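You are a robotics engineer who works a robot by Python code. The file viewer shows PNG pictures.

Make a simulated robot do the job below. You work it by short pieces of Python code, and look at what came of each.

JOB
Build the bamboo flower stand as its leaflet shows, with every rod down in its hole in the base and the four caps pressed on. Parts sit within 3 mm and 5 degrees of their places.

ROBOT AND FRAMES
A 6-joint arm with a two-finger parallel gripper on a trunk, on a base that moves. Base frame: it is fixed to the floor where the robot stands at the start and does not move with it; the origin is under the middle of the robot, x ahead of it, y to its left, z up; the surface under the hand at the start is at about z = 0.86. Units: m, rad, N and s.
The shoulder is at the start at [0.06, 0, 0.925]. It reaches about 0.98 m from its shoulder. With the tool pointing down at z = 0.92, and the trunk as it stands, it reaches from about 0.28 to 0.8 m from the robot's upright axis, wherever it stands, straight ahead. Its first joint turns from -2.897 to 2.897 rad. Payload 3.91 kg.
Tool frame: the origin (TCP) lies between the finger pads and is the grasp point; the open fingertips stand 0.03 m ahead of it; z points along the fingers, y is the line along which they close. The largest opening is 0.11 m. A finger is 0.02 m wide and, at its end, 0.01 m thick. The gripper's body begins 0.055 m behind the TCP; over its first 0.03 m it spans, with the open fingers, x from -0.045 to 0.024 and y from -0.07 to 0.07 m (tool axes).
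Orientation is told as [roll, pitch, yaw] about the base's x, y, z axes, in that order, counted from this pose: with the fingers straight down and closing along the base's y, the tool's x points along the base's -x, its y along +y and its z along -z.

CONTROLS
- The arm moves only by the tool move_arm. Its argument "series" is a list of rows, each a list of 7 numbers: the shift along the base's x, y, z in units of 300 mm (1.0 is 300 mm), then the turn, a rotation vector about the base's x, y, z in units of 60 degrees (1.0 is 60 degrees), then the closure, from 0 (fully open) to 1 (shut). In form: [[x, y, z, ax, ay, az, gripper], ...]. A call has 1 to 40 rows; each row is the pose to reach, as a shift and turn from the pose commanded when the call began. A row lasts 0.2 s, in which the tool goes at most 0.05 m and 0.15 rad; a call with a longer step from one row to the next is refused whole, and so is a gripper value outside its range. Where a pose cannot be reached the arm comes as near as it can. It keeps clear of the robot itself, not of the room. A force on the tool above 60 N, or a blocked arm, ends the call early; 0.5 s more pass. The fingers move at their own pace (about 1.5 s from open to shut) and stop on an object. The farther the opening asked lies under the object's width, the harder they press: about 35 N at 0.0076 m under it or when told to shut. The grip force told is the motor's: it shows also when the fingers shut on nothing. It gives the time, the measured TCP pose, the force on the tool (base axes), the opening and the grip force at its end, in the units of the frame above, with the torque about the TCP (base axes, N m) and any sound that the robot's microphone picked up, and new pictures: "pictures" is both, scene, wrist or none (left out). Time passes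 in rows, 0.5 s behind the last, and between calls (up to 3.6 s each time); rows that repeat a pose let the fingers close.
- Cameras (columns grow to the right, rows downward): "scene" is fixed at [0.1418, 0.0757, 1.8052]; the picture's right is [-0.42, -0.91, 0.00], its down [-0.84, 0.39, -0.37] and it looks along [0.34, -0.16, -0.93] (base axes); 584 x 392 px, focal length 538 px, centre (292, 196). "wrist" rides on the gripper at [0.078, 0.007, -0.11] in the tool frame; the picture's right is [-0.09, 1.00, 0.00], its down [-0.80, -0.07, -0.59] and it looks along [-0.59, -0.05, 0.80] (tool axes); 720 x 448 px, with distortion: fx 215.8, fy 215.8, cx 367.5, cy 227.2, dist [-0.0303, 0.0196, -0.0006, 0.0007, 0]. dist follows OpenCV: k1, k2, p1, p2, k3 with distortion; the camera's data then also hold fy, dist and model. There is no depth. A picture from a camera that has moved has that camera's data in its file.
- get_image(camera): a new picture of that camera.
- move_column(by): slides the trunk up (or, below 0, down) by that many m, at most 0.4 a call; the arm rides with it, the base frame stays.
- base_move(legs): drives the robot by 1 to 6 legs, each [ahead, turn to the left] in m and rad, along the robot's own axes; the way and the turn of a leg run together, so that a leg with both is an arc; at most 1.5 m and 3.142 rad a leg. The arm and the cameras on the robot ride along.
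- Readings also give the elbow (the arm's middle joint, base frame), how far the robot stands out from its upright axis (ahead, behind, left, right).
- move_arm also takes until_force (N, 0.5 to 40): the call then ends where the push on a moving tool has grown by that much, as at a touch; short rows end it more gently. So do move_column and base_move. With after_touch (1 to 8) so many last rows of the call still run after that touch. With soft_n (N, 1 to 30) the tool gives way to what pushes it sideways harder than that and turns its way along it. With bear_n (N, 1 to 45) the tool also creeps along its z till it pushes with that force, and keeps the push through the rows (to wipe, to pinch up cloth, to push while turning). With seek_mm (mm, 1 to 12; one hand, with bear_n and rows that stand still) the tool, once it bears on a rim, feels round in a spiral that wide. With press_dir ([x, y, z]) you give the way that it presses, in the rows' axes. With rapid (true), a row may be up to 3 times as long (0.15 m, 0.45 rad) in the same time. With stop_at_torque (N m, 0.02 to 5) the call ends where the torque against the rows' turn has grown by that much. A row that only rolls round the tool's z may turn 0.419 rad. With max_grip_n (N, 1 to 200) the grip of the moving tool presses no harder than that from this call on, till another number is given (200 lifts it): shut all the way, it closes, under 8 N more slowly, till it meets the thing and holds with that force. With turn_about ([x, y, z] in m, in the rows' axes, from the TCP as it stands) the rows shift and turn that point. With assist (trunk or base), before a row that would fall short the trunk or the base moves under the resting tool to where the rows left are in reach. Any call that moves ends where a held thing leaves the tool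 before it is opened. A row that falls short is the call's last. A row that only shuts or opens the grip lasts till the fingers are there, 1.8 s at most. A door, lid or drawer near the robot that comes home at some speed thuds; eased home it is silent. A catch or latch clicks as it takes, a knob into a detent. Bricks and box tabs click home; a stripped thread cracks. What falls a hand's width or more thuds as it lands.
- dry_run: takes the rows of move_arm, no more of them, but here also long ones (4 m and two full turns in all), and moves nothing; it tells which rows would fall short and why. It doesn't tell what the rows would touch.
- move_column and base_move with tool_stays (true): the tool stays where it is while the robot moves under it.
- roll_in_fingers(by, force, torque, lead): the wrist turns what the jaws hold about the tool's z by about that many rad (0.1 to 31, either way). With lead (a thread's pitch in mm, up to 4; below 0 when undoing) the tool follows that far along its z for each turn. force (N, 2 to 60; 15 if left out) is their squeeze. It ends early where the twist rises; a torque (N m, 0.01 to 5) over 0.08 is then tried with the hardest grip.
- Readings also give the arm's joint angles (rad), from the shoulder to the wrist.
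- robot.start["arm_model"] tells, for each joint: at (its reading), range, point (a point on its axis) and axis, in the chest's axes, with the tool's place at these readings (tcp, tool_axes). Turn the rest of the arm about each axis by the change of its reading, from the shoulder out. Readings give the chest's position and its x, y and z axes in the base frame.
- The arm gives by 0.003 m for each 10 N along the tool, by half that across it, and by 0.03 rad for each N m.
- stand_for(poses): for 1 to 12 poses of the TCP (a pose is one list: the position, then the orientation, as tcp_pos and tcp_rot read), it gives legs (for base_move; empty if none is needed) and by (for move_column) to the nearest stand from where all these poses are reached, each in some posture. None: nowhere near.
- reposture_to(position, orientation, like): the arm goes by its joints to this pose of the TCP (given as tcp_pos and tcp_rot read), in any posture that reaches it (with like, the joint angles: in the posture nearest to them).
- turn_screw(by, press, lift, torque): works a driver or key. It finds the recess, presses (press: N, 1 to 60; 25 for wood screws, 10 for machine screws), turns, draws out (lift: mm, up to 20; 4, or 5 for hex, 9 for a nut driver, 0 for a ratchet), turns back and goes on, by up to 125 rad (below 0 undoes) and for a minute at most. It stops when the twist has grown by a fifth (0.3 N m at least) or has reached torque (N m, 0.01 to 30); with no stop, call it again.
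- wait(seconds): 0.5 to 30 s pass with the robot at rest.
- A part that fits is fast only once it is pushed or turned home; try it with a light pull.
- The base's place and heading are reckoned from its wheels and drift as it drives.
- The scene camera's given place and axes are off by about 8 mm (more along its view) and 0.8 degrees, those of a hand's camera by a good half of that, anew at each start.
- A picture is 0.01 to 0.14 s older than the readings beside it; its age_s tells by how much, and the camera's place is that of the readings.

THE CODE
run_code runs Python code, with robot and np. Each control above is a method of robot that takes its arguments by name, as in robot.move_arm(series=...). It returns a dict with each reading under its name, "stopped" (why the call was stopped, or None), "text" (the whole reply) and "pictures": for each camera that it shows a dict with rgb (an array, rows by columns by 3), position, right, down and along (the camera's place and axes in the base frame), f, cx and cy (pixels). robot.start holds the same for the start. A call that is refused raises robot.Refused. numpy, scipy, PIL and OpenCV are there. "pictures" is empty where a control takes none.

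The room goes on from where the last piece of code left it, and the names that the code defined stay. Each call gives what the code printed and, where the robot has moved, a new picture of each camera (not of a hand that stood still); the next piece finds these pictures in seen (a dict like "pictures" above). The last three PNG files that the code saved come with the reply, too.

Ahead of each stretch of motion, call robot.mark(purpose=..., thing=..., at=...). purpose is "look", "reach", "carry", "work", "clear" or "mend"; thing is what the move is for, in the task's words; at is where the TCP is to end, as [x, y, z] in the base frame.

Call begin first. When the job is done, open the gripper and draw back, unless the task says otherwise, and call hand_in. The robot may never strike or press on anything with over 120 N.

Request:
begin()

```text
The code runs in /workdir/runs/start0.
t: 0.0
tcp_pos: [0.3787, -0.1284, 1.1069]
tcp_rot: [0.0, -0.001, 0.0]
contact_force: [-0.2, 0.0, -0.7]
wrist_torque: [-0.03, -0.01, 0.04]
finger_gap: 0.1101
grasp_force: 0.1
joint angles: [0.384, -0.162, 0.0, 1.871, 0.0, 1.433, -0.384]
elbow: [0.0365, 0.0079, 1.3275]
trunk travel left (down, up): [-0.35, 0.26]
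robot x, y, heading: [0.0025, -0.0019, -0.0]
stands out: [0.43, 0.26, 0.263, 0.263]
chest position: [0.0006, 0.0014, 0.925]
chest axes: [[1.0, 0.0, 0.0], [0.0, 1.0, 0.0], [0.0, 0.0, 1.0]]
at 0 s; pictures: scene, wrist
```

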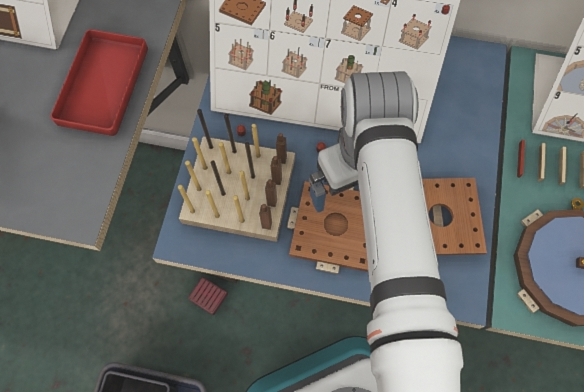

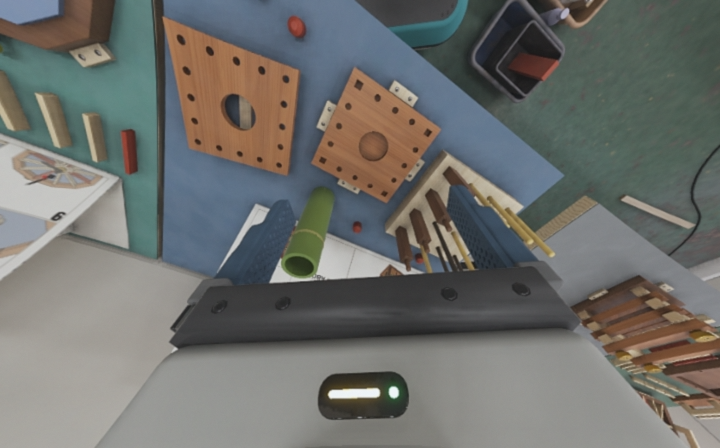

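```python
from PIL import Image
import cv2, os
print(robot.start.keys())
print(robot.start['arm_model'])
for k,p in robot.start['pictures'].items():
    print(k,{a:b for a,b in p.items() if a!='rgb'})
def save(img,name,box=None,s=3):
    im=Image.fromarray(img)
    if box: im=im.crop(box)
    im=im.resize((int(im.width*s),int(im.height*s)),Image.LANCZOS)
    im.save(name)
sc=robot.start['pictures']['scene']['rgb']; wr=robot.start['pictures']['wrist']['rgb']
save(sc,'a.png',(190,0,470,150),5)
save(sc,'b.png',(150,90,500,290),4)
save(wr,'c.png',(150,0,570,300),3.5)
```

```text
dict_keys(['stopped', 'text', 't', 'tcp_pos', 'tcp_rot', 'contact_force', 'wrist_torque', 'finger_gap', 'grasp_force', 'joint angles', 'elbow', 'trunk travel left (down, up)', 'robot x, y, heading', 'stands out', 'chest position', 'chest axes', 'pictures', 'arm_model'])
{'at': [0.38362, -0.16214, 0.0, 1.87082, -0.00017, 1.43292, -0.38362], 'range': [[-2.86234, 2.86234], [-1.46608, 2.05949], [0.0, 0.0], [0.03491, 2.56563], [-2.86234, 2.86234], [-2.00713, 2.00713], [-3.00197, 3.00197]], 'point': [[0.06, 0.0, -0.1598], [0.06, 0.0, 0.0002], [0.042, 0.0072, 0.1186], [0.0347, 0.0102, 0.401], [0.1483, -0.0357, 0.4222], [0.3794, -0.1289, 0.3876], [0.3794, -0.1289, 0.3176]], 'axis': [[0.0, 0.0, -1.0], [0.3743, 0.9273, 0.0], [0.0, 0.0, 0.0], [0.3743, 0.9273, 0.0], [0.9185, -0.3707, -0.1375], [0.3743, 0.9273, -0.0001], [-0.0001, -0.0001, -1.0]], 'slides': [False, False, False, False, False, False, False], 'tcp': [0.3794, -0.129, 0.1826], 'tool_axes': [[-1.0, 0.0001, 0.0001], [0.0001, 1.0, -0.0001], [-0.0001, -0.0001, -1.0]]}
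scene {'position': array([0.1418, 0.0757, 1.8052]), 'right': array([-0.4187, -0.9081,  0.    ]), 'down': array([-0.8433,  0.3888, -0.3709]), 'along': array([ 0.3368, -0.1553, -0.9287]), 'f': 538.5, 'cx': 292.0, 'cy': 196.0, 'age_s': 0.108}
wrist {'position': array([ 0.3008, -0.1223,  1.2185]), 'right': array([ 0.0895,  0.996 , -0.002 ]), 'down': array([ 0.801 , -0.0708,  0.5945]), 'along': array([ 0.592 , -0.0548, -0.8041]), 'f': 215.8, 'cx': 367.5, 'cy': 227.2, 'fy': 215.8, 'dist': array([-0.0303,  0.0196, -0.0006,  0.0007,  0.    ]), 'model': 'radial', 'age_s': 0.128}
at 0 s; pictures: a.png, b.png, c.png
```

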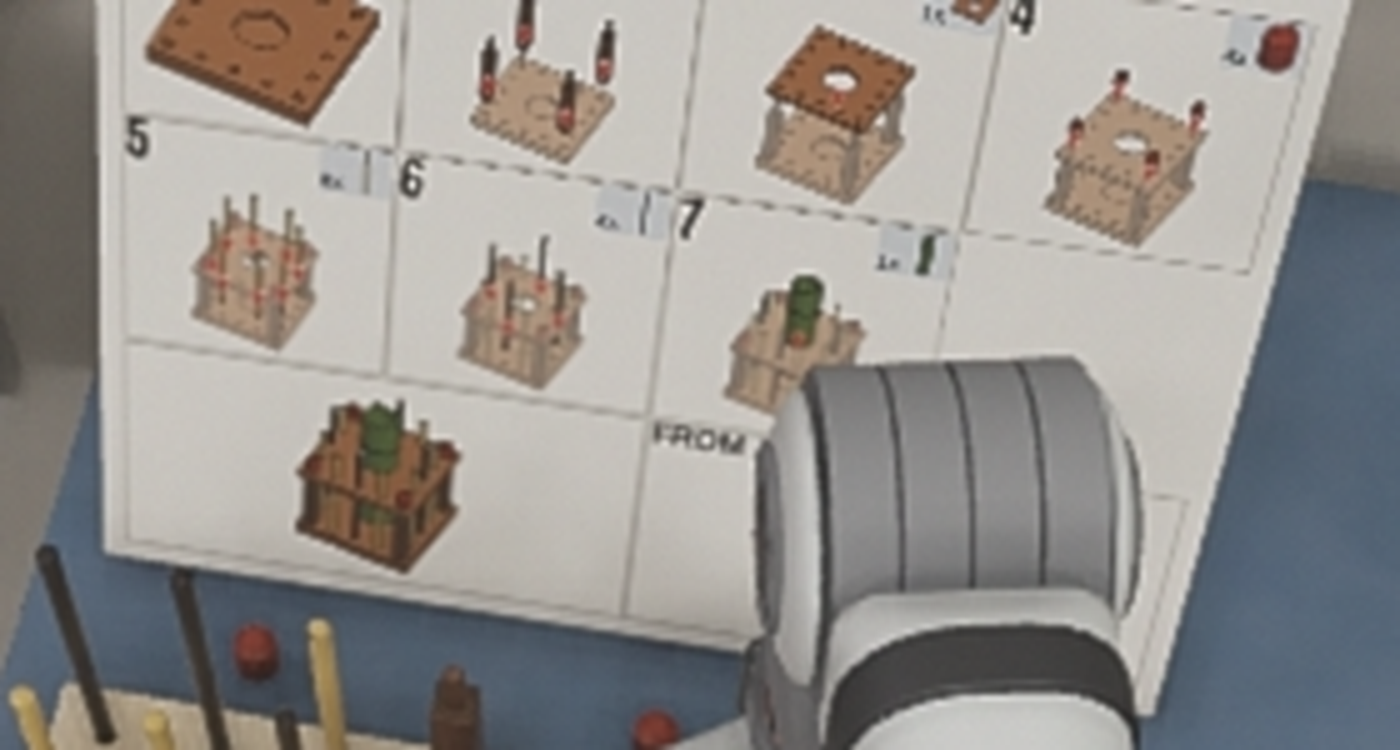

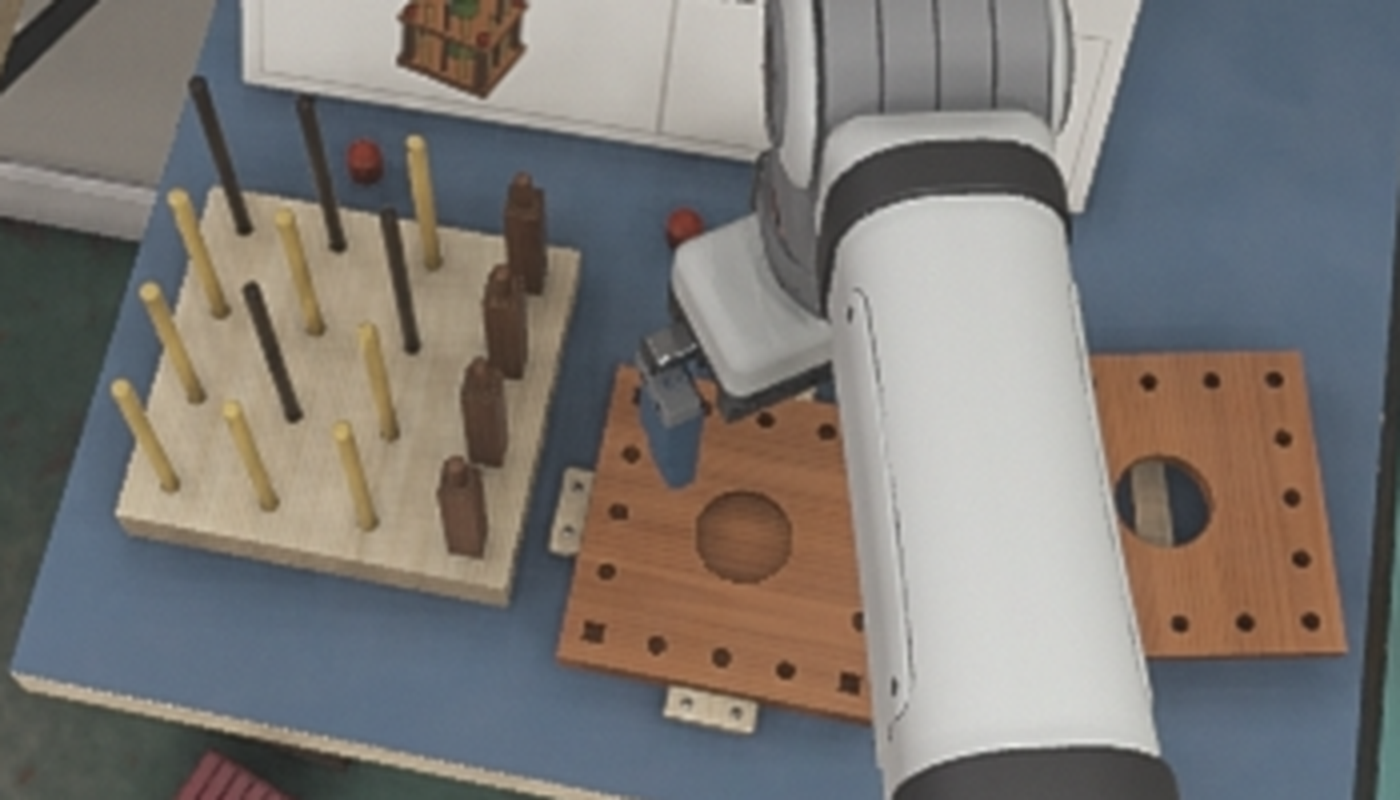

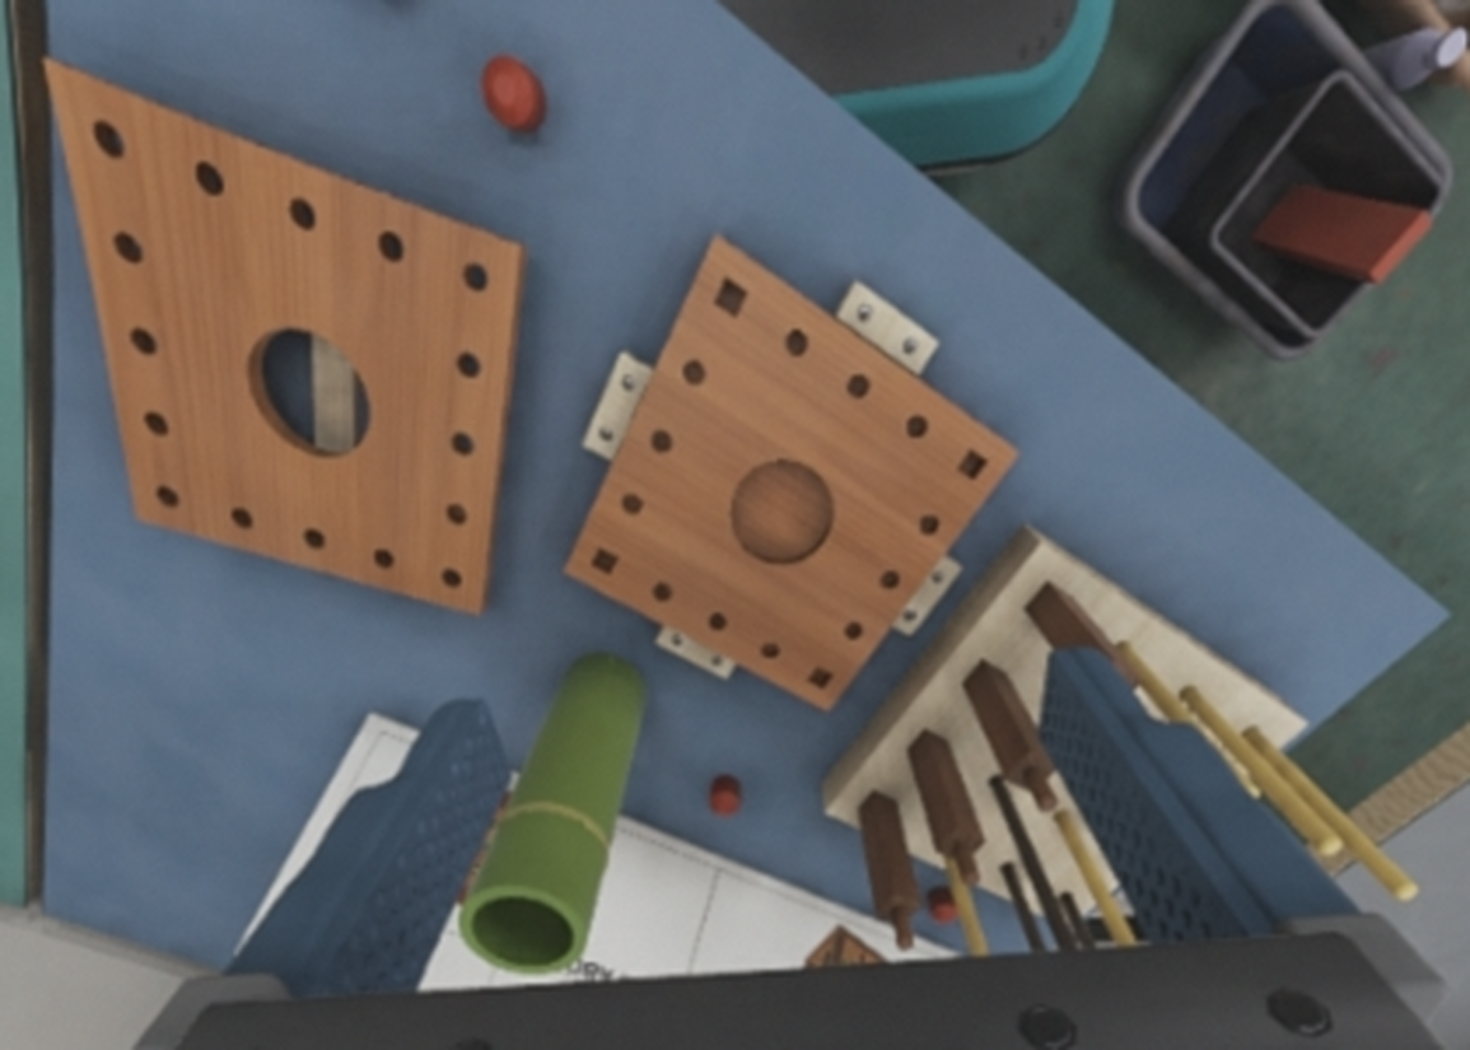

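```python
from scipy.spatial.transform import Rotation as Rot
from scipy.optimize import least_squares
np.set_printoptions(precision=4,suppress=True,linewidth=150)
def camR(p):
    R=np.array([p['right'],p['down'],p['along']],float).T
    u,s,vt=np.linalg.svd(R); return u@vt
def Kd(p):
    K=np.array([[p['f'],0,p['cx']],[0,p.get('fy',p['f']),p['cy']],[0,0,1.]])
    return K,np.array(p.get('dist',np.zeros(5)),float)
def ray(p,uv):
    K,d=Kd(p)
    n=cv2.undistortPointsIter(np.array(uv,float).reshape(-1,1,2),K,d,None,None,(3,100,1e-9)).reshape(-1,2)
    v=np.c_[n,np.ones(len(n))]@camR(p).T
    return v/np.linalg.norm(v,axis=1)[:,None]
def onz(p,uv,z):
    v=ray(p,uv); o=np.array(p['position'])
    return o+v*((z-o[2])/v[:,2])[:,None]
def proj(p,X):
    K,d=Kd(p); X=np.array(X,float).reshape(-1,3)
    Y=(X-np.array(p['position']))@camR(p)
    x=Y[:,0]/Y[:,2]; y=Y[:,1]/Y[:,2]; r2=x*x+y*y
    k=1+d[0]*r2+d[1]*r2*r2+d[4]*r2**3
    xd=x*k+2*d[2]*x*y+d[3]*(r2+2*x*x); yd=y*k+d[2]*(r2+2*y*y)+2*d[3]*x*y
    return np.c_[K[0,0]*xd+K[0,2],K[1,1]*yd+K[1,2]]
def tri(obs):
    A=np.zeros((3,3));b=np.zeros(3);rs=[]
    for p,uv in obs:
        v=ray(p,uv)[0];o=np.array(p['position']);M=np.eye(3)-np.outer(v,v);A+=M;b+=M@o;rs.append((M,o))
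    X=np.linalg.solve(A,b)
    return X,[round(float(np.linalg.norm(M@(X-o))),4) for M,o in rs]
S0=robot.start['pictures']['scene'];W0=robot.start['pictures']['wrist']
fs=lambda x,y:(150+x/4-.5,90+y/4-.5)
fw=lambda x,y:(150+x/3.5-.5,y/3.5-.5)
pairs={'baseNL':((594,632),(972,464)),'b1':((657,645),(917,426)),'b2':((721,657),(858,386)),'b3':((786,670),(797,342)),'baseNR':((850,683),(731,297)),
'l1':((606,571),(929,524)),'l2':((618,512),(890,579)),'l3':((631,454),(853,630)),'ctr':((744,536),(782,511)),
'topNR':((1311,622),(108,138)),'topFR':((1275,379),(167,496)),'cap1':((685,226),(726,793)),'cap2':((365,160),(942,905)),
'post4top':((525,180),(906,942)),'post3top':((505,272),(967,878)),'post2top':((484,365),(1047,802)),'rackNR':((508,589),(1038,533)),'rackFR':((580,251),(828,789)),'tableNL':((12,673),(1450,615)),
'rodNL':((121,386),(1408,890)),'rodN2':((232,408),(1328,846))}
for k,(a,b) in pairs.items():
    print(k,*tri([(S0,fs(*a)),(W0,fw(*b))]))
```

```text
baseNL [ 0.3798 -0.0454  0.8945] [0.0004, 0.0004]
b1 [ 0.3634 -0.068   0.8939] [0.0008, 0.0008]
b2 [ 0.3472 -0.091   0.8933] [0.001, 0.001]
b3 [ 0.3302 -0.1137  0.894 ] [0.0014, 0.0014]
baseNR [ 0.3142 -0.1371  0.8892] [0.0016, 0.0016]
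l1 [ 0.4024 -0.062   0.8955] [0.0001, 0.0001]
l2 [ 0.4246 -0.0783  0.8968] [0.0001, 0.0001]
l3 [ 0.4466 -0.0951  0.8983] [0.0003, 0.0003]
ctr [ 0.3895 -0.1232  0.9027] [0.0002, 0.0002]
topNR [ 0.2535 -0.3392  0.8834] [0.0009, 0.0009]
topFR [ 0.3627 -0.3874  0.8817] [0.002, 0.002]
cap1 [ 0.5437 -0.1678  0.8857] [0.0034, 0.0034]
cap2 [ 0.6411 -0.0443  0.8847] [0.0025, 0.0025]
post4top [ 0.5401 -0.0861  1.0037] [0.0019, 0.0019]
post3top [ 0.5057 -0.0623  1.003 ] [0.0005, 0.0005]
post2top [ 0.47   -0.0372  1.005 ] [0.0008, 0.0008]
rackNR [ 0.4091 -0.0182  0.9031] [0.0014, 0.0014]
rackFR [ 0.5479 -0.114   0.8885] [0.0069, 0.0069]
tableNL [0.4752 0.1951 0.8745] [0.0006, 0.0006]
rodNL [0.5173 0.0994 1.0146] [0.0017, 0.0017]
rodN2 [0.4913 0.0622 1.0143] [0.0005, 0.0005]
at 0 s; pictures: none, as the robot has not moved
```

```python
th=np.radians(-35.4); U=np.array([np.cos(th),np.sin(th),0]); V=np.array([-np.sin(th),np.cos(th),0])
C0=np.array([0.392,-0.123,0])
def uv(X): 
    X=np.array(X).reshape(-1,3); return np.c_[(X-C0)@U,(X-C0)@V,X[:,2]]
print('post1',onz(S0,fs(457,464),1.003),uv(onz(S0,fs(457,464),1.003)))
rods={'L11':((121,386),(169,485)),'L12':((232,408),(267,504)),'L13':((343,429),(367,524)),
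'L21':((150,291),(195,398)),'D22':((251,288),(293,415)),'L23':((367,330),(389,434)),
'L31':((178,197),(219,313)),'L32':((285,216),(315,329)),'D33':((389,214),(411,348)),
'D41':((198,83),(243,230)),'D42':((305,101),(337,247)),'L43':((416,143),(433,264))}
for k,(t,b) in rods.items():
    B=onz(S0,fs(*b),0.903)[0]; v=ray(S0,fs(*t))[0]; o=S0['position']
    s=((B-o)[:2]@v[:2])/(v[:2]@v[:2]); T=o+s*v
    print(k,B,uv(B)[0],T)
for px in [(211,111),(419,143)]: print('leaflet foot',uv(onz(S0,px,0.8745)))
print('tube',uv(onz(W0,fw(607,685),0.8745)))
print('cap3',onz(W0,fw(514,93),0.885),uv(onz(W0,fw(514,93),0.885)))
print(uv([[0.5437,-0.1678,0.8857],[0.6411,-0.0443,0.8847]]))
print(robot.dry_run(series=[[0.056/.3,0.116/.3,-0.02/.3,0,0,-35.4/60,0.6]])['text'])
```

```text
post1 [[ 0.4368 -0.0108  1.003 ]] [[-0.0285  0.1174  1.003 ]]
L11 [0.5182 0.0992 0.903 ] [-0.0258  0.2542  0.903 ] [0.5182 0.0986 1.0162]
L12 [0.4915 0.0628 0.903 ] [-0.0265  0.2091  0.903 ] [0.4915 0.062  1.015 ]
L13 [0.4642 0.0261 0.903 ] [-0.0275  0.1633  0.903 ] [0.4641 0.0256 1.0165]
L21 [0.5526 0.0735 0.903 ] [0.0171 0.2532 0.903 ] [0.5526 0.0734 1.016 ]
D22 [0.5263 0.0363 0.903 ] [0.0172 0.2076 0.903 ] [0.5264 0.0369 1.0368]
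L23 [0.4996 0.0005 0.903 ] [0.0162 0.163  0.903 ] [0.4996 0.0004 1.0166]
L31 [0.5876 0.0482 0.903 ] [0.0603 0.2529 0.903 ] [0.5876 0.0479 1.0166]
L32 [0.5616 0.0111 0.903 ] [0.0606 0.2076 0.903 ] [0.5616 0.0111 1.0155]
D33 [ 0.5344 -0.0252  0.903 ] [0.0594 0.1622 0.903 ] [ 0.5343 -0.0255  1.0356]
D41 [0.6228 0.0224 0.903 ] [0.1039 0.2523 0.903 ] [0.6228 0.0223 1.0355]
D42 [ 0.5962 -0.0141  0.903 ] [0.1034 0.207  0.903 ] [ 0.5961 -0.0144  1.0362]
L43 [ 0.5693 -0.0513  0.903 ] [0.103  0.1612 0.903 ] [ 0.5694 -0.051   1.0172]
leaflet foot [[0.1952 0.2774 0.8745]]
leaflet foot [[ 0.2004 -0.1357  0.8745]]
tube [[ 0.1241 -0.0295  0.8745]]
cap3 [[ 0.2539 -0.2008  0.885 ]] [[-0.0675 -0.1434  0.885 ]]
[[0.1496 0.0514 0.8857]
 [0.1575 0.2084 0.8847]]
every row is in reach
at 0 s; pictures: scene, wrist
```

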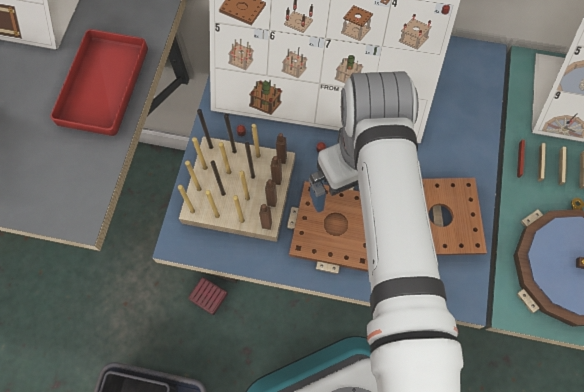

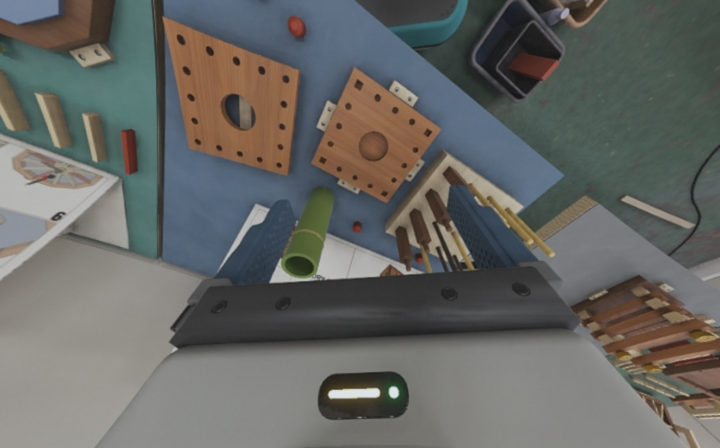

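```python
import pickle
LOG=[]; VIEWS={'W0':W0,'S0':S0}
R0=np.diag([-1.,1,-1])
last=dict(robot.start); G=0.0
def Rof(rpy): return Rot.from_euler('xyz',rpy)
def cur(): return np.array(last['tcp_pos'],float),Rof(last['tcp_rot'])
def yawR(deg): return Rot.from_euler('z',deg,degrees=True)
def clo(gap): return float(np.clip(1-gap/0.11,0,1))
def brief(r):
    print('t',r['t'],'pos',r['tcp_pos'],'uv',uv(r['tcp_pos'])[0],'rot',r['tcp_rot'],'F',r['contact_force'],'T',r['wrist_torque'],'gap',r['finger_gap'],'gf',r['grasp_force'],'stopped',r['stopped'])
    ex=[l for l in r['text'].split('\n') if not any(l.startswith(k) for k in ['t:','tcp_','contact_force','wrist_torque','finger_gap','grasp_force','joint angles','elbow','trunk travel','robot x','stands out','chest '])]
    if ex: print('   ',ex)
def call(rows,name=None,**kw):
    global last,G
    r=robot.move_arm(series=[[float(x) for x in w] for w in rows],**kw); last=r; G=rows[-1][6]; LOG.append(r)
    if name:
        for k,p in r['pictures'].items():
            p['tcp']=np.array(r['tcp_pos']);p['rot']=np.array(r['tcp_rot']);p['gap']=r['finger_gap']; VIEWS[k[0].upper()+name]=p
    brief(r); return r
def plan(pts,R=None,g=None,step=0.04,astep=0.13,blend=0.025,rot_rng=(0,1),g_rng=(0,1),hold=0):
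    """rounded polyline from the present pose through pts, eased at both ends"""
    p0,r0=cur(); P=[p0]+[np.array(p,float) for p in pts]
    dense=[P[0]]
    for i in range(1,len(P)-1):
        a,b,c=P[i-1],P[i],P[i+1]; la,lc=np.linalg.norm(a-b),np.linalg.norm(c-b)
        d=min(blend,la*0.5,lc*0.5); s=b+(a-b)/la*d; e=b+(c-b)/lc*d
        for t in np.linspace(0,1,12): dense.append((1-t)**2*s+2*t*(1-t)*b+t*t*e)
    dense.append(P[-1]); dense=np.array(dense)
    L=np.r_[0,np.cumsum(np.linalg.norm(np.diff(dense,axis=0),axis=1))]
    rv=np.zeros(3) if R is None else (R*r0.inv()).as_rotvec()
    g1=G if g is None else g
    for n in range(1,41-hold):
        t=np.arange(1,n+1)/n; s=0.45*t+0.55*(3*t*t-2*t**3)
        X=np.c_[[np.interp(s*L[-1],L,dense[:,k]) for k in range(3)]].T-p0
        fr=np.clip((s-rot_rng[0])/(rot_rng[1]-rot_rng[0]),0,1); fg=np.clip((s-g_rng[0])/(g_rng[1]-g_rng[0]),0,1)
        dX=np.linalg.norm(np.diff(np.r_[[np.zeros(3)],X],axis=0),axis=1).max(); dA=np.diff(np.r_[0,fr]).max()*np.linalg.norm(rv)
        if dX<=step and dA<=astep: break
    else: raise Exception('too long')
    rows=[list(X[i]/0.3)+list(rv*fr[i]/np.radians(60))+[G+(g1-G)*fg[i]] for i in range(n)]
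    return rows+[rows[-1]]*hold
def go(pts,R=None,g=None,name=None,kw={},**pk):
    rows=plan(pts,R,g,**pk)
    k=dict(kw)
    if name: k['pictures']='both'
    return call(rows,name,**k)
YAW=-35.4
robot.mark(purpose='reach',thing='first post',at=[0.436,-0.011,0.97])
r=go([[0.436,-0.011,1.07]],yawR(YAW),clo(0.04),name='1',hold=1)
print(r['text'])
save(VIEWS['S1']['rgb'],'a.png',(190,0,470,150),5)
save(VIEWS['W1']['rgb'],'b.png',(0,0,720,330),2.2)
```

```text
t 1.6 pos [0.4361, -0.0107, 1.0693] uv [-0.0291  0.1171  1.0693] rot [-0.002, 0.003, -0.616] F [0.5, -0.4, -0.1] T [0.01, -0.04, -0.04] gap 0.0407 gf 0.1 stopped None
    ["joints allow a turn about the tool's z of: [2.269, -3.491]"]
t: 1.6
tcp_pos: [0.4361, -0.0107, 1.0693]
tcp_rot: [-0.002, 0.003, -0.616]
contact_force: [0.5, -0.4, -0.1]
wrist_torque: [0.01, -0.04, -0.04]
finger_gap: 0.0407
grasp_force: 0.1
joint angles: [0.028, -0.073, 0.0, 1.885, -0.002, 1.332, 0.588]
elbow: [0.0685, 0.0004, 1.3273]
joints allow a turn about the tool's z of: [2.269, -3.491]
trunk travel left (down, up): [-0.35, 0.26]
robot x, y, heading: [0.0025, -0.0019, -0.0]
stands out: [0.488, 0.26, 0.263, 0.263]
chest position: [0.0007, 0.0015, 0.925]
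chest axes: [[1.0, 0.0, -0.0001], [0.0, 1.0, -0.0001], [0.0001, 0.0001, 1.0]]
at 2 s; pictures: scene, wrist, a.png, b.png
```

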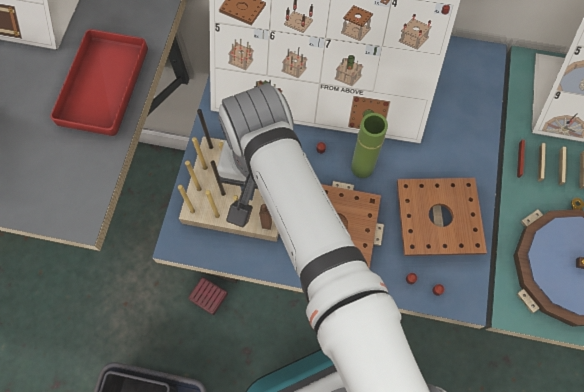

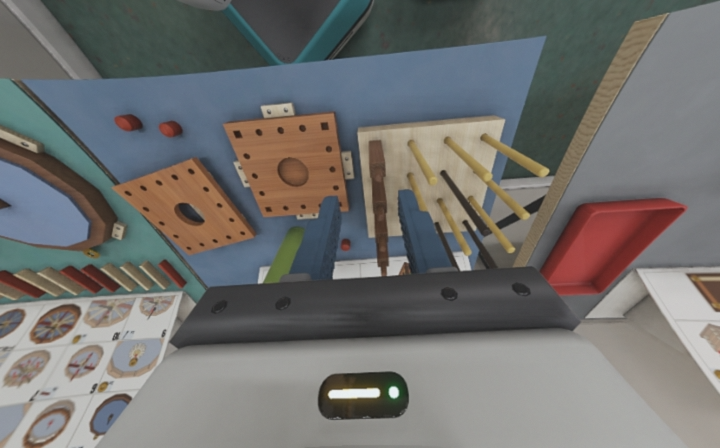

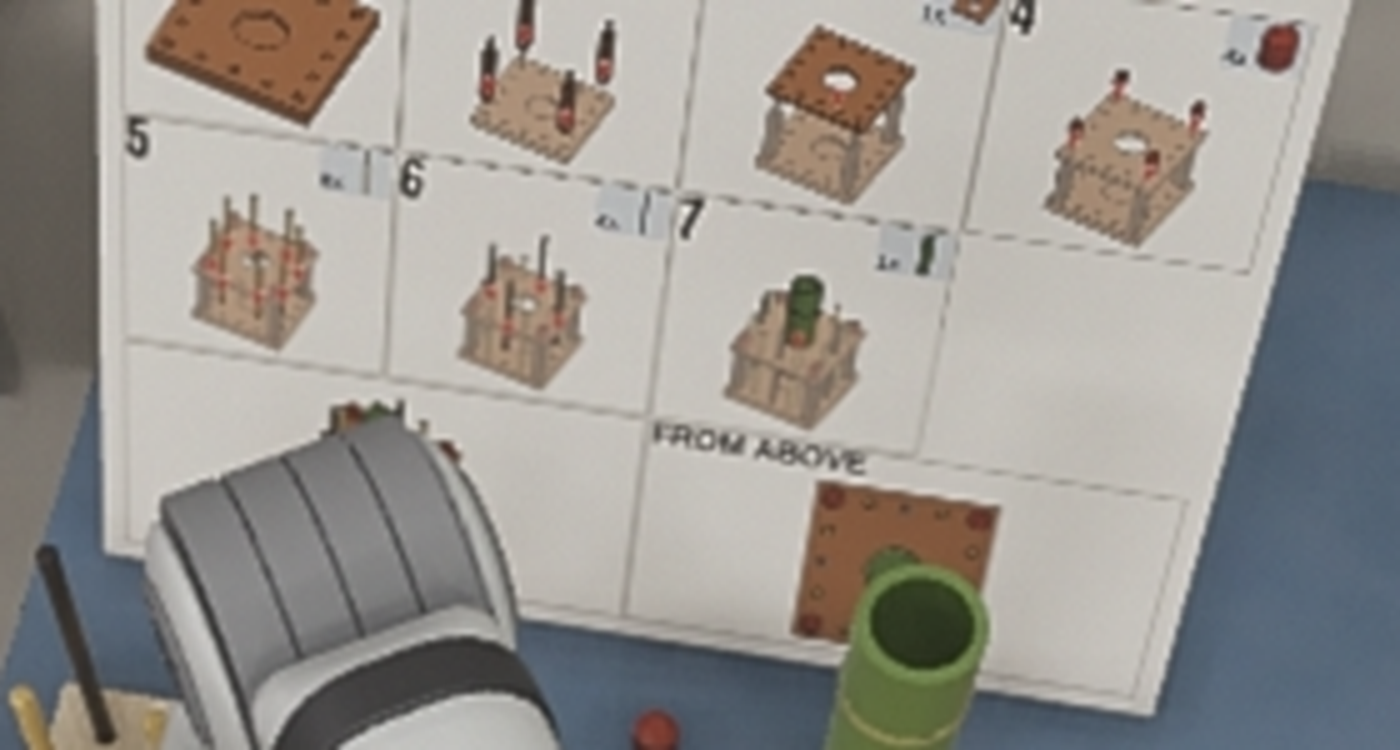

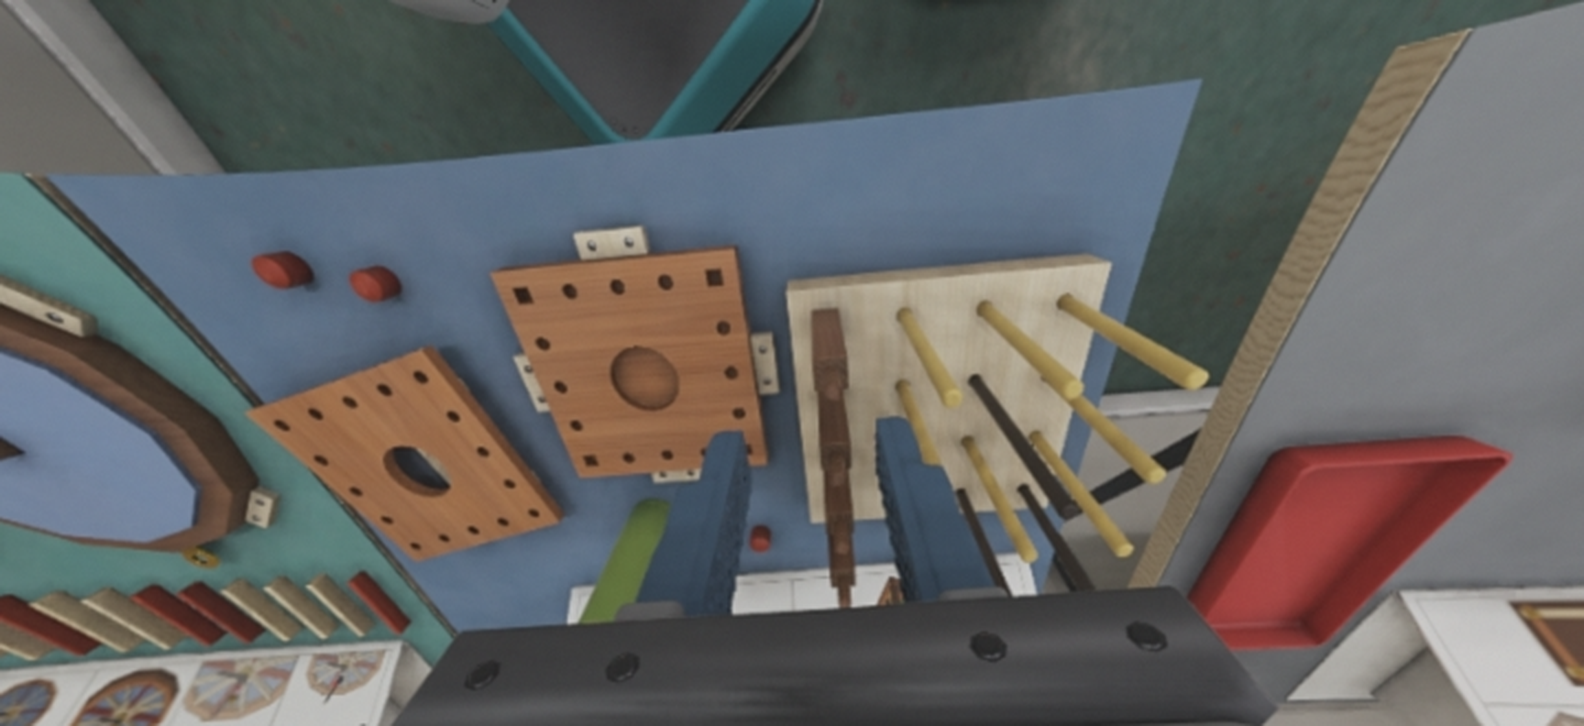

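```python
from scipy.ndimage import map_coordinates
def corr(p,c):
    q=dict(p); R=camR(p); q['position']=np.array(p['position'])+R@c[:3]
    Rn=R@Rot.from_rotvec(c[3:6]).as_matrix(); q['right'],q['down'],q['along']=Rn.T; return q
CAL={'W':np.zeros(6),'S':np.zeros(6)}
def cam(n): return corr(VIEWS[n],CAL[n[0]])
def samp(p,X,ch=None):
    q=proj(p,X); im=p['rgb'].astype(float)
    if ch is not None: return map_coordinates(im[...,ch],[q[:,1],q[:,0]],order=3,mode='nearest')
    return np.stack([map_coordinates(im[...,c],[q[:,1],q[:,0]],order=3,mode='nearest') for c in range(3)],-1)
def W_(u,v,z): return C0+u*U+v*V+np.array([0,0,z])
def ortho(p,z,uc,vc,hu,hv,res=0.00025):
    us=np.arange(uc+hu,uc-hu,-res); vs=np.arange(vc+hv,vc-hv,-res)
    uu,vv=np.meshgrid(us,vs,indexing='ij')
    X=C0+uu[...,None]*U+vv[...,None]*V+np.array([0,0,z])
    return np.clip(samp(p,X.reshape(-1,3)),0,255).reshape(len(us),len(vs),3).astype(np.uint8)
def blob(p,X0,rad=0.008,res=0.0002):
    """centre of a dark hole on the level plane through X0"""
    X0=np.array(X0,float)
    for it in range(3):
        g=np.arange(-rad,rad+1e-9,res); a,b=np.meshgrid(g,g,indexing='ij')
        X=X0+a[...,None]*U+b[...,None]*V
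        I=samp(p,X.reshape(-1,3),0).reshape(a.shape); rr=np.hypot(a,b)
        bg=np.median(I[(rr>rad*.85)&(rr<rad)]); lo=np.percentile(I[rr<rad*.6],35 if it else 15)
        w=np.clip(((bg-I)/(bg-lo+1e-6)-0.25)/0.4,0,1)*(rr<rad)
        if w.sum()<1: return X0,0,0
        X0=X0+U*(w*a).sum()/w.sum()+V*(w*b).sum()/w.sum()
    return X0,2*np.sqrt(w.sum()*res*res/np.pi),(bg-lo)/bg
IJ=[(i,j) for i in range(-2,3) for j in range(-2,3) if max(abs(i),abs(j))==2]
def grid(pose,pitch,ij):
    x,y,z,a=pose; ij=np.array(ij,float).reshape(-1,2)*pitch
    return np.c_[x+ij[:,0]*np.cos(a)-ij[:,1]*np.sin(a),y+ij[:,0]*np.sin(a)+ij[:,1]*np.cos(a),np.full(len(ij),z)]
# first calibration by hand-picked points
f1=lambda x,y:(x/2.2-.5+.5/2.2,y/2.2-.5+.5/2.2)
man=[('W0','B',(-2,2),fw(972,464)),('W0','B',(-2,-2),fw(731,297)),('W0','B',(2,-2),fw(604,560)),('W0','B',(2,2),fw(820,678)),
('W1','B',(-2,2),f1(714,277)),('W1','B',(-2,-2),f1(523,295)),('W1','B',(2,-2),f1(590,460)),('W1','B',(0,2),f1(731,372)),
('S0','B',(-2,2),fs(594,632)),('S0','B',(-2,-2),fs(850,683)),('S0','B',(1,2),fs(631,454)),('S0','B',(2,0),fs(766,420)),
('W0','T',(-2,-2),fw(108,138)),('W0','T',(-2,2),fw(475,277)),('W0','T',(2,2),fw(452,577)),('W0','T',(2,-2),fw(167,496)),
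('W1','T',(-2,-2),f1(281,425)),('W1','T',(-2,2),f1(421,377)),('W1','T',(2,2),f1(534,513)),('W1','T',(2,-2),f1(416,546)),
('S0','T',(-2,-2),fs(1311,622)),('S0','T',(2,-2),fs(1275,379)),('S0','T',(-2,0),fs(1180,623))]
ST={'B':np.array([0.392,-0.125,0.88,th]),'T':np.array([0.33,-0.31,0.88,-0.42]),'pitch':0.028}
def BA(obs,verbose=True,sp=0.0003,sa=0.0007,sig=0.15):
    global DV
    wv=sorted({o[0] for o in obs if o[0][0]=='W'}); objs=sorted({o[1] for o in obs})
    x0=np.r_[CAL['W'],CAL['S'],ST['pitch'],np.concatenate([ST[k] for k in objs]),np.zeros(6*len(wv))]
    groups={}
    for n,o,ij,px in obs: groups.setdefault((n,o),[]).append((ij,px))
    n0=13+4*len(objs)
    def res(x):
        out=[]
        for (n,o),L in groups.items():
            p=corr(VIEWS[n],x[:6] if n[0]=='W' else x[6:12])
            if n[0]=='W': k=wv.index(n); p=corr(p,x[n0+6*k:n0+6*k+6])
            k=objs.index(o)
            out.append(((proj(p,grid(x[13+4*k:17+4*k],x[12],[l[0] for l in L]))-np.array([l[1] for l in L]))/sig).ravel())
        out+= [x[:3]/0.003,x[3:6]/0.006,x[6:9]/np.array([0.006,0.006,0.012]),x[9:12]/0.01,(x[n0:].reshape(-1,6)/np.array([sp]*3+[sa]*3)).ravel()]
        return np.concatenate(out)
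    s=least_squares(res,x0,x_scale=1e-3,loss='soft_l1',f_scale=2.5); x=s.x
    CAL['W'],CAL['S'],ST['pitch']=x[:6],x[6:12],x[12]
    for k,o in enumerate(objs): ST[o]=x[13+4*k:17+4*k]
    DV={n:x[n0+6*k:n0+6*k+6] for k,n in enumerate(wv)}
    if verbose:
        sd=np.sqrt(np.diag(np.linalg.inv(s.jac.T@s.jac)))
        print('W',x[:6],'sd',sd[:6]);print('S',x[6:12]);print('pitch',x[12],sd[12])
        for k,o in enumerate(objs): print(o,ST[o],np.degrees(ST[o][3]).round(2),'uv',uv(ST[o][:3])[0],'sd',sd[13+4*k:17+4*k])
        i=0;r=res(x)
        print({g:(len(L),round(float(np.sqrt(np.mean(r[j:j+2*len(L)]**2))*sig),2)) for (g,L),j in zip(groups.items(),np.r_[0,np.cumsum([2*len(L) for L in groups.values()])])})
        print('view shifts mm/mrad',{n:(d*1000).round(1).tolist() for n,d in DV.items()})
BA(man,sig=0.5)
def detect(n,o,ijs=IJ,tol=0.002,show=False):
    p=cam(n); out=[]
    for ij in ijs:
        X0=grid(ST[o],ST['pitch'],ij)[0]; q=proj(p,X0)[0]
        if not(5<q[0]<p['rgb'].shape[1]-5 and 5<q[1]<p['rgb'].shape[0]-5): continue
        X,d,c=blob(p,X0)
        ring=samp(p,X+0.0075*np.array([[np.cos(a),np.sin(a),0] for a in np.linspace(0,6.28,16)]))
        ok=np.linalg.norm(X-X0)<tol and c>0.3 and 0.006<d<0.0108 and (ring[:,0]-ring[:,2]).min()>35
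        if show: print(n,o,ij,(uv(X)-uv(X0))[0,:2]*1000,round(d*1000,2),round(c,2),ok)
        if ok: out.append((n,o,ij,proj(p,X)[0]))
    return out
OBS=[]
for n in ['W0','W1','S0','S1']:
    for o in 'BT': OBS+=detect(n,o,show=(n=='W0'))
BA(OBS)
```

```text
W [-0.0003 -0.0001  0.0006 -0.0038  0.0003  0.0038] sd [0.0018 0.0028 0.0027 0.0039 0.0039 0.0048]
S [-0.0015 -0.001  -0.0078 -0.0002 -0.0051 -0.0077]
pitch 0.029148123715550964 0.00027342529220649624
B [ 0.3985 -0.1234  0.8808 -0.6276] -35.96 uv [0.0055 0.0034 0.8808] sd [0.002  0.0014 0.0046 0.0057]
T [ 0.3328 -0.3029  0.8911 -0.404 ] -23.15 uv [ 0.056  -0.181   0.8911] sd [0.0027 0.0022 0.0046 0.0056]
{('W0', 'B'): (4, 0.15), ('W1', 'B'): (4, 0.17), ('S0', 'B'): (4, 0.08), ('W0', 'T'): (4, 0.16), ('W1', 'T'): (4, 0.16), ('S0', 'T'): (3, 0.14)}
view shifts mm/mrad {'W0': [0.0, -0.0, 0.0, 0.0, 0.1, -0.0], 'W1': [-0.0, 0.0, -0.0, -0.1, -0.1, 0.1]}
W0 B (-2, -2) [0.2893 0.3749] 10.84 0.53 False
W0 B (-2, -1) [0.2623 0.4528] 8.89 0.53 True
W0 B (-2, 0) [0.4427 0.4358] 8.8 0.53 True
W0 B (-2, 1) [0.3747 0.4716] 8.79 0.54 True
W0 B (-2, 2) [0.1558 0.4949] 10.39 0.57 True
W0 B (-1, -2) [0.2607 0.142 ] 8.87 0.48 True
W0 B (-1, 2) [0.0419 0.3112] 8.82 0.5 True
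W0 B (0, -2) [0.4369 0.3079] 8.9 0.49 True
W0 B (0, 2) [-0.0001  0.3761] 9.03 0.49 True
W0 B (1, -2) [0.3667 0.4774] 9.0 0.46 True
W0 B (1, 2) [0.1516 0.2908] 9.03 0.5 True
W0 B (2, -2) [0.5508 0.4377] 10.56 0.53 True
W0 B (2, -1) [0.2996 0.2961] 9.19 0.47 True
W0 B (2, 0) [0.0859 0.2517] 8.84 0.49 True
W0 B (2, 1) [0.2233 0.488 ] 8.91 0.42 True
W0 B (2, 2) [0.1555 0.5695] 10.48 0.5 True
W0 T (-2, -2) [0.3633 0.0871] 8.52 0.62 True
W0 T (-2, -1) [0.2503 0.1708] 8.55 0.64 True
W0 T (-2, 0) [0.192  0.0699] 8.48 0.62 True
W0 T (-2, 1) [0.1297 0.1303] 8.62 0.63 True
W0 T (-2, 2) [0.0631 0.096 ] 8.6 0.6 True
W0 T (-1, -2) [0.2775 0.0988] 8.64 0.59 True
W0 T (-1, 2) [0.0361 0.0169] 8.66 0.6 True
W0 T (0, -2) [0.3277 0.0609] 8.62 0.59 True
W0 T (0, 2) [0.105  0.1892] 8.8 0.57 True
W0 T (1, -2) [0.4457 0.0051] 8.62 0.55 True
W0 T (1, 2) [0.1722 0.1073] 8.69 0.49 True
W0 T (2, -2) [0.4886 0.0259] 8.71 0.51 True
W0 T (2, -1) [ 0.386 -0.019] 8.79 0.53 True
W0 T (2, 0) [0.2565 0.2286] 8.9 0.56 True
W0 T (2, 1) [0.239 0.167] 8.78 0.53 True
W0 T (2, 2) [0.1795 0.2606] 8.74 0.53 True
W [-0.0007 -0.0031 -0.0007 -0.0029  0.0015  0.0049] sd [0.0015 0.0027 0.0027 0.0012 0.0028 0.0038]
S [-0.0018 -0.0046 -0.0134 -0.0068 -0.0048 -0.0071]
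pitch 0.029336676957473308 0.0002328859775118553
B [ 0.396  -0.1228  0.8775 -0.6272] -35.93 uv [0.0032 0.0025 0.8775] sd [0.0017 0.0012 0.0042 0.0046]
T [ 0.3297 -0.3036  0.8876 -0.4031] -23.1 uv [ 0.0539 -0.1833  0.8876] sd [0.0022 0.0019 0.0042 0.0046]
{('W0', 'B'): (15, 0.09), ('W0', 'T'): (16, 0.05), ('W1', 'B'): (14, 0.08), ('W1', 'T'): (16, 0.04), ('S0', 'B'): (8, 0.06), ('S0', 'T'): (9, 0.04), ('S1', 'B'): (6, 0.05), ('S1', 'T'): (16, 0.04)}
view shifts mm/mrad {'W0': [-0.0, -0.2, 0.2, 0.2, 0.1, 0.2], 'W1': [0.0, 0.2, -0.3, -0.2, -0.1, -0.1]}
at 2 s; pictures: none, as the robot has not moved
```

```python
def zoom(n,box,s,name,pts=None,lines=None,gridstep=10,gain=1.0):
    from PIL import ImageDraw
    img=np.clip(VIEWS[n]['rgb'].astype(float)*gain,0,255).astype(np.uint8)
    im=Image.fromarray(img).crop(box); im=im.resize((im.width*s,im.height*s),Image.BICUBIC); d=ImageDraw.Draw(im)
    T=lambda q:((q[0]-box[0]+.5)*s,(q[1]-box[1]+.5)*s)
    for x in range((box[0]//gridstep+1)*gridstep,box[2],gridstep):
        a=T((x,box[1]))[0]; d.line([(a,0),(a,8)],fill=(255,255,0)); d.text((a+2,8),str(x),fill=(255,255,0))
    for y in range((box[1]//gridstep+1)*gridstep,box[3],gridstep):
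        a=T((box[0],y))[1]; d.line([(0,a),(8,a)],fill=(255,255,0)); d.text((10,a-5),str(y),fill=(255,255,0))
    if pts is not None:
        for q in proj(cam(n),pts):
            a,b=T(q); d.ellipse([a-2,b-2,a+2,b+2],fill=(0,255,255))
    if lines is not None:
        for L in lines: d.line([T(q) for q in proj(cam(n),L)],fill=(0,255,0),width=1)
    if name: im.save(name)
    return im
zoom('W1',(310,120,450,290),7,'a.png',gain=1.4)
zoom('W0',(385,150,485,280),9,'b.png',gain=1.4)
zoom('S0',(240,125,305,245),10,'c.png',gain=1.4)
```

```text
at 2 s; pictures: a.png, b.png, c.png
```

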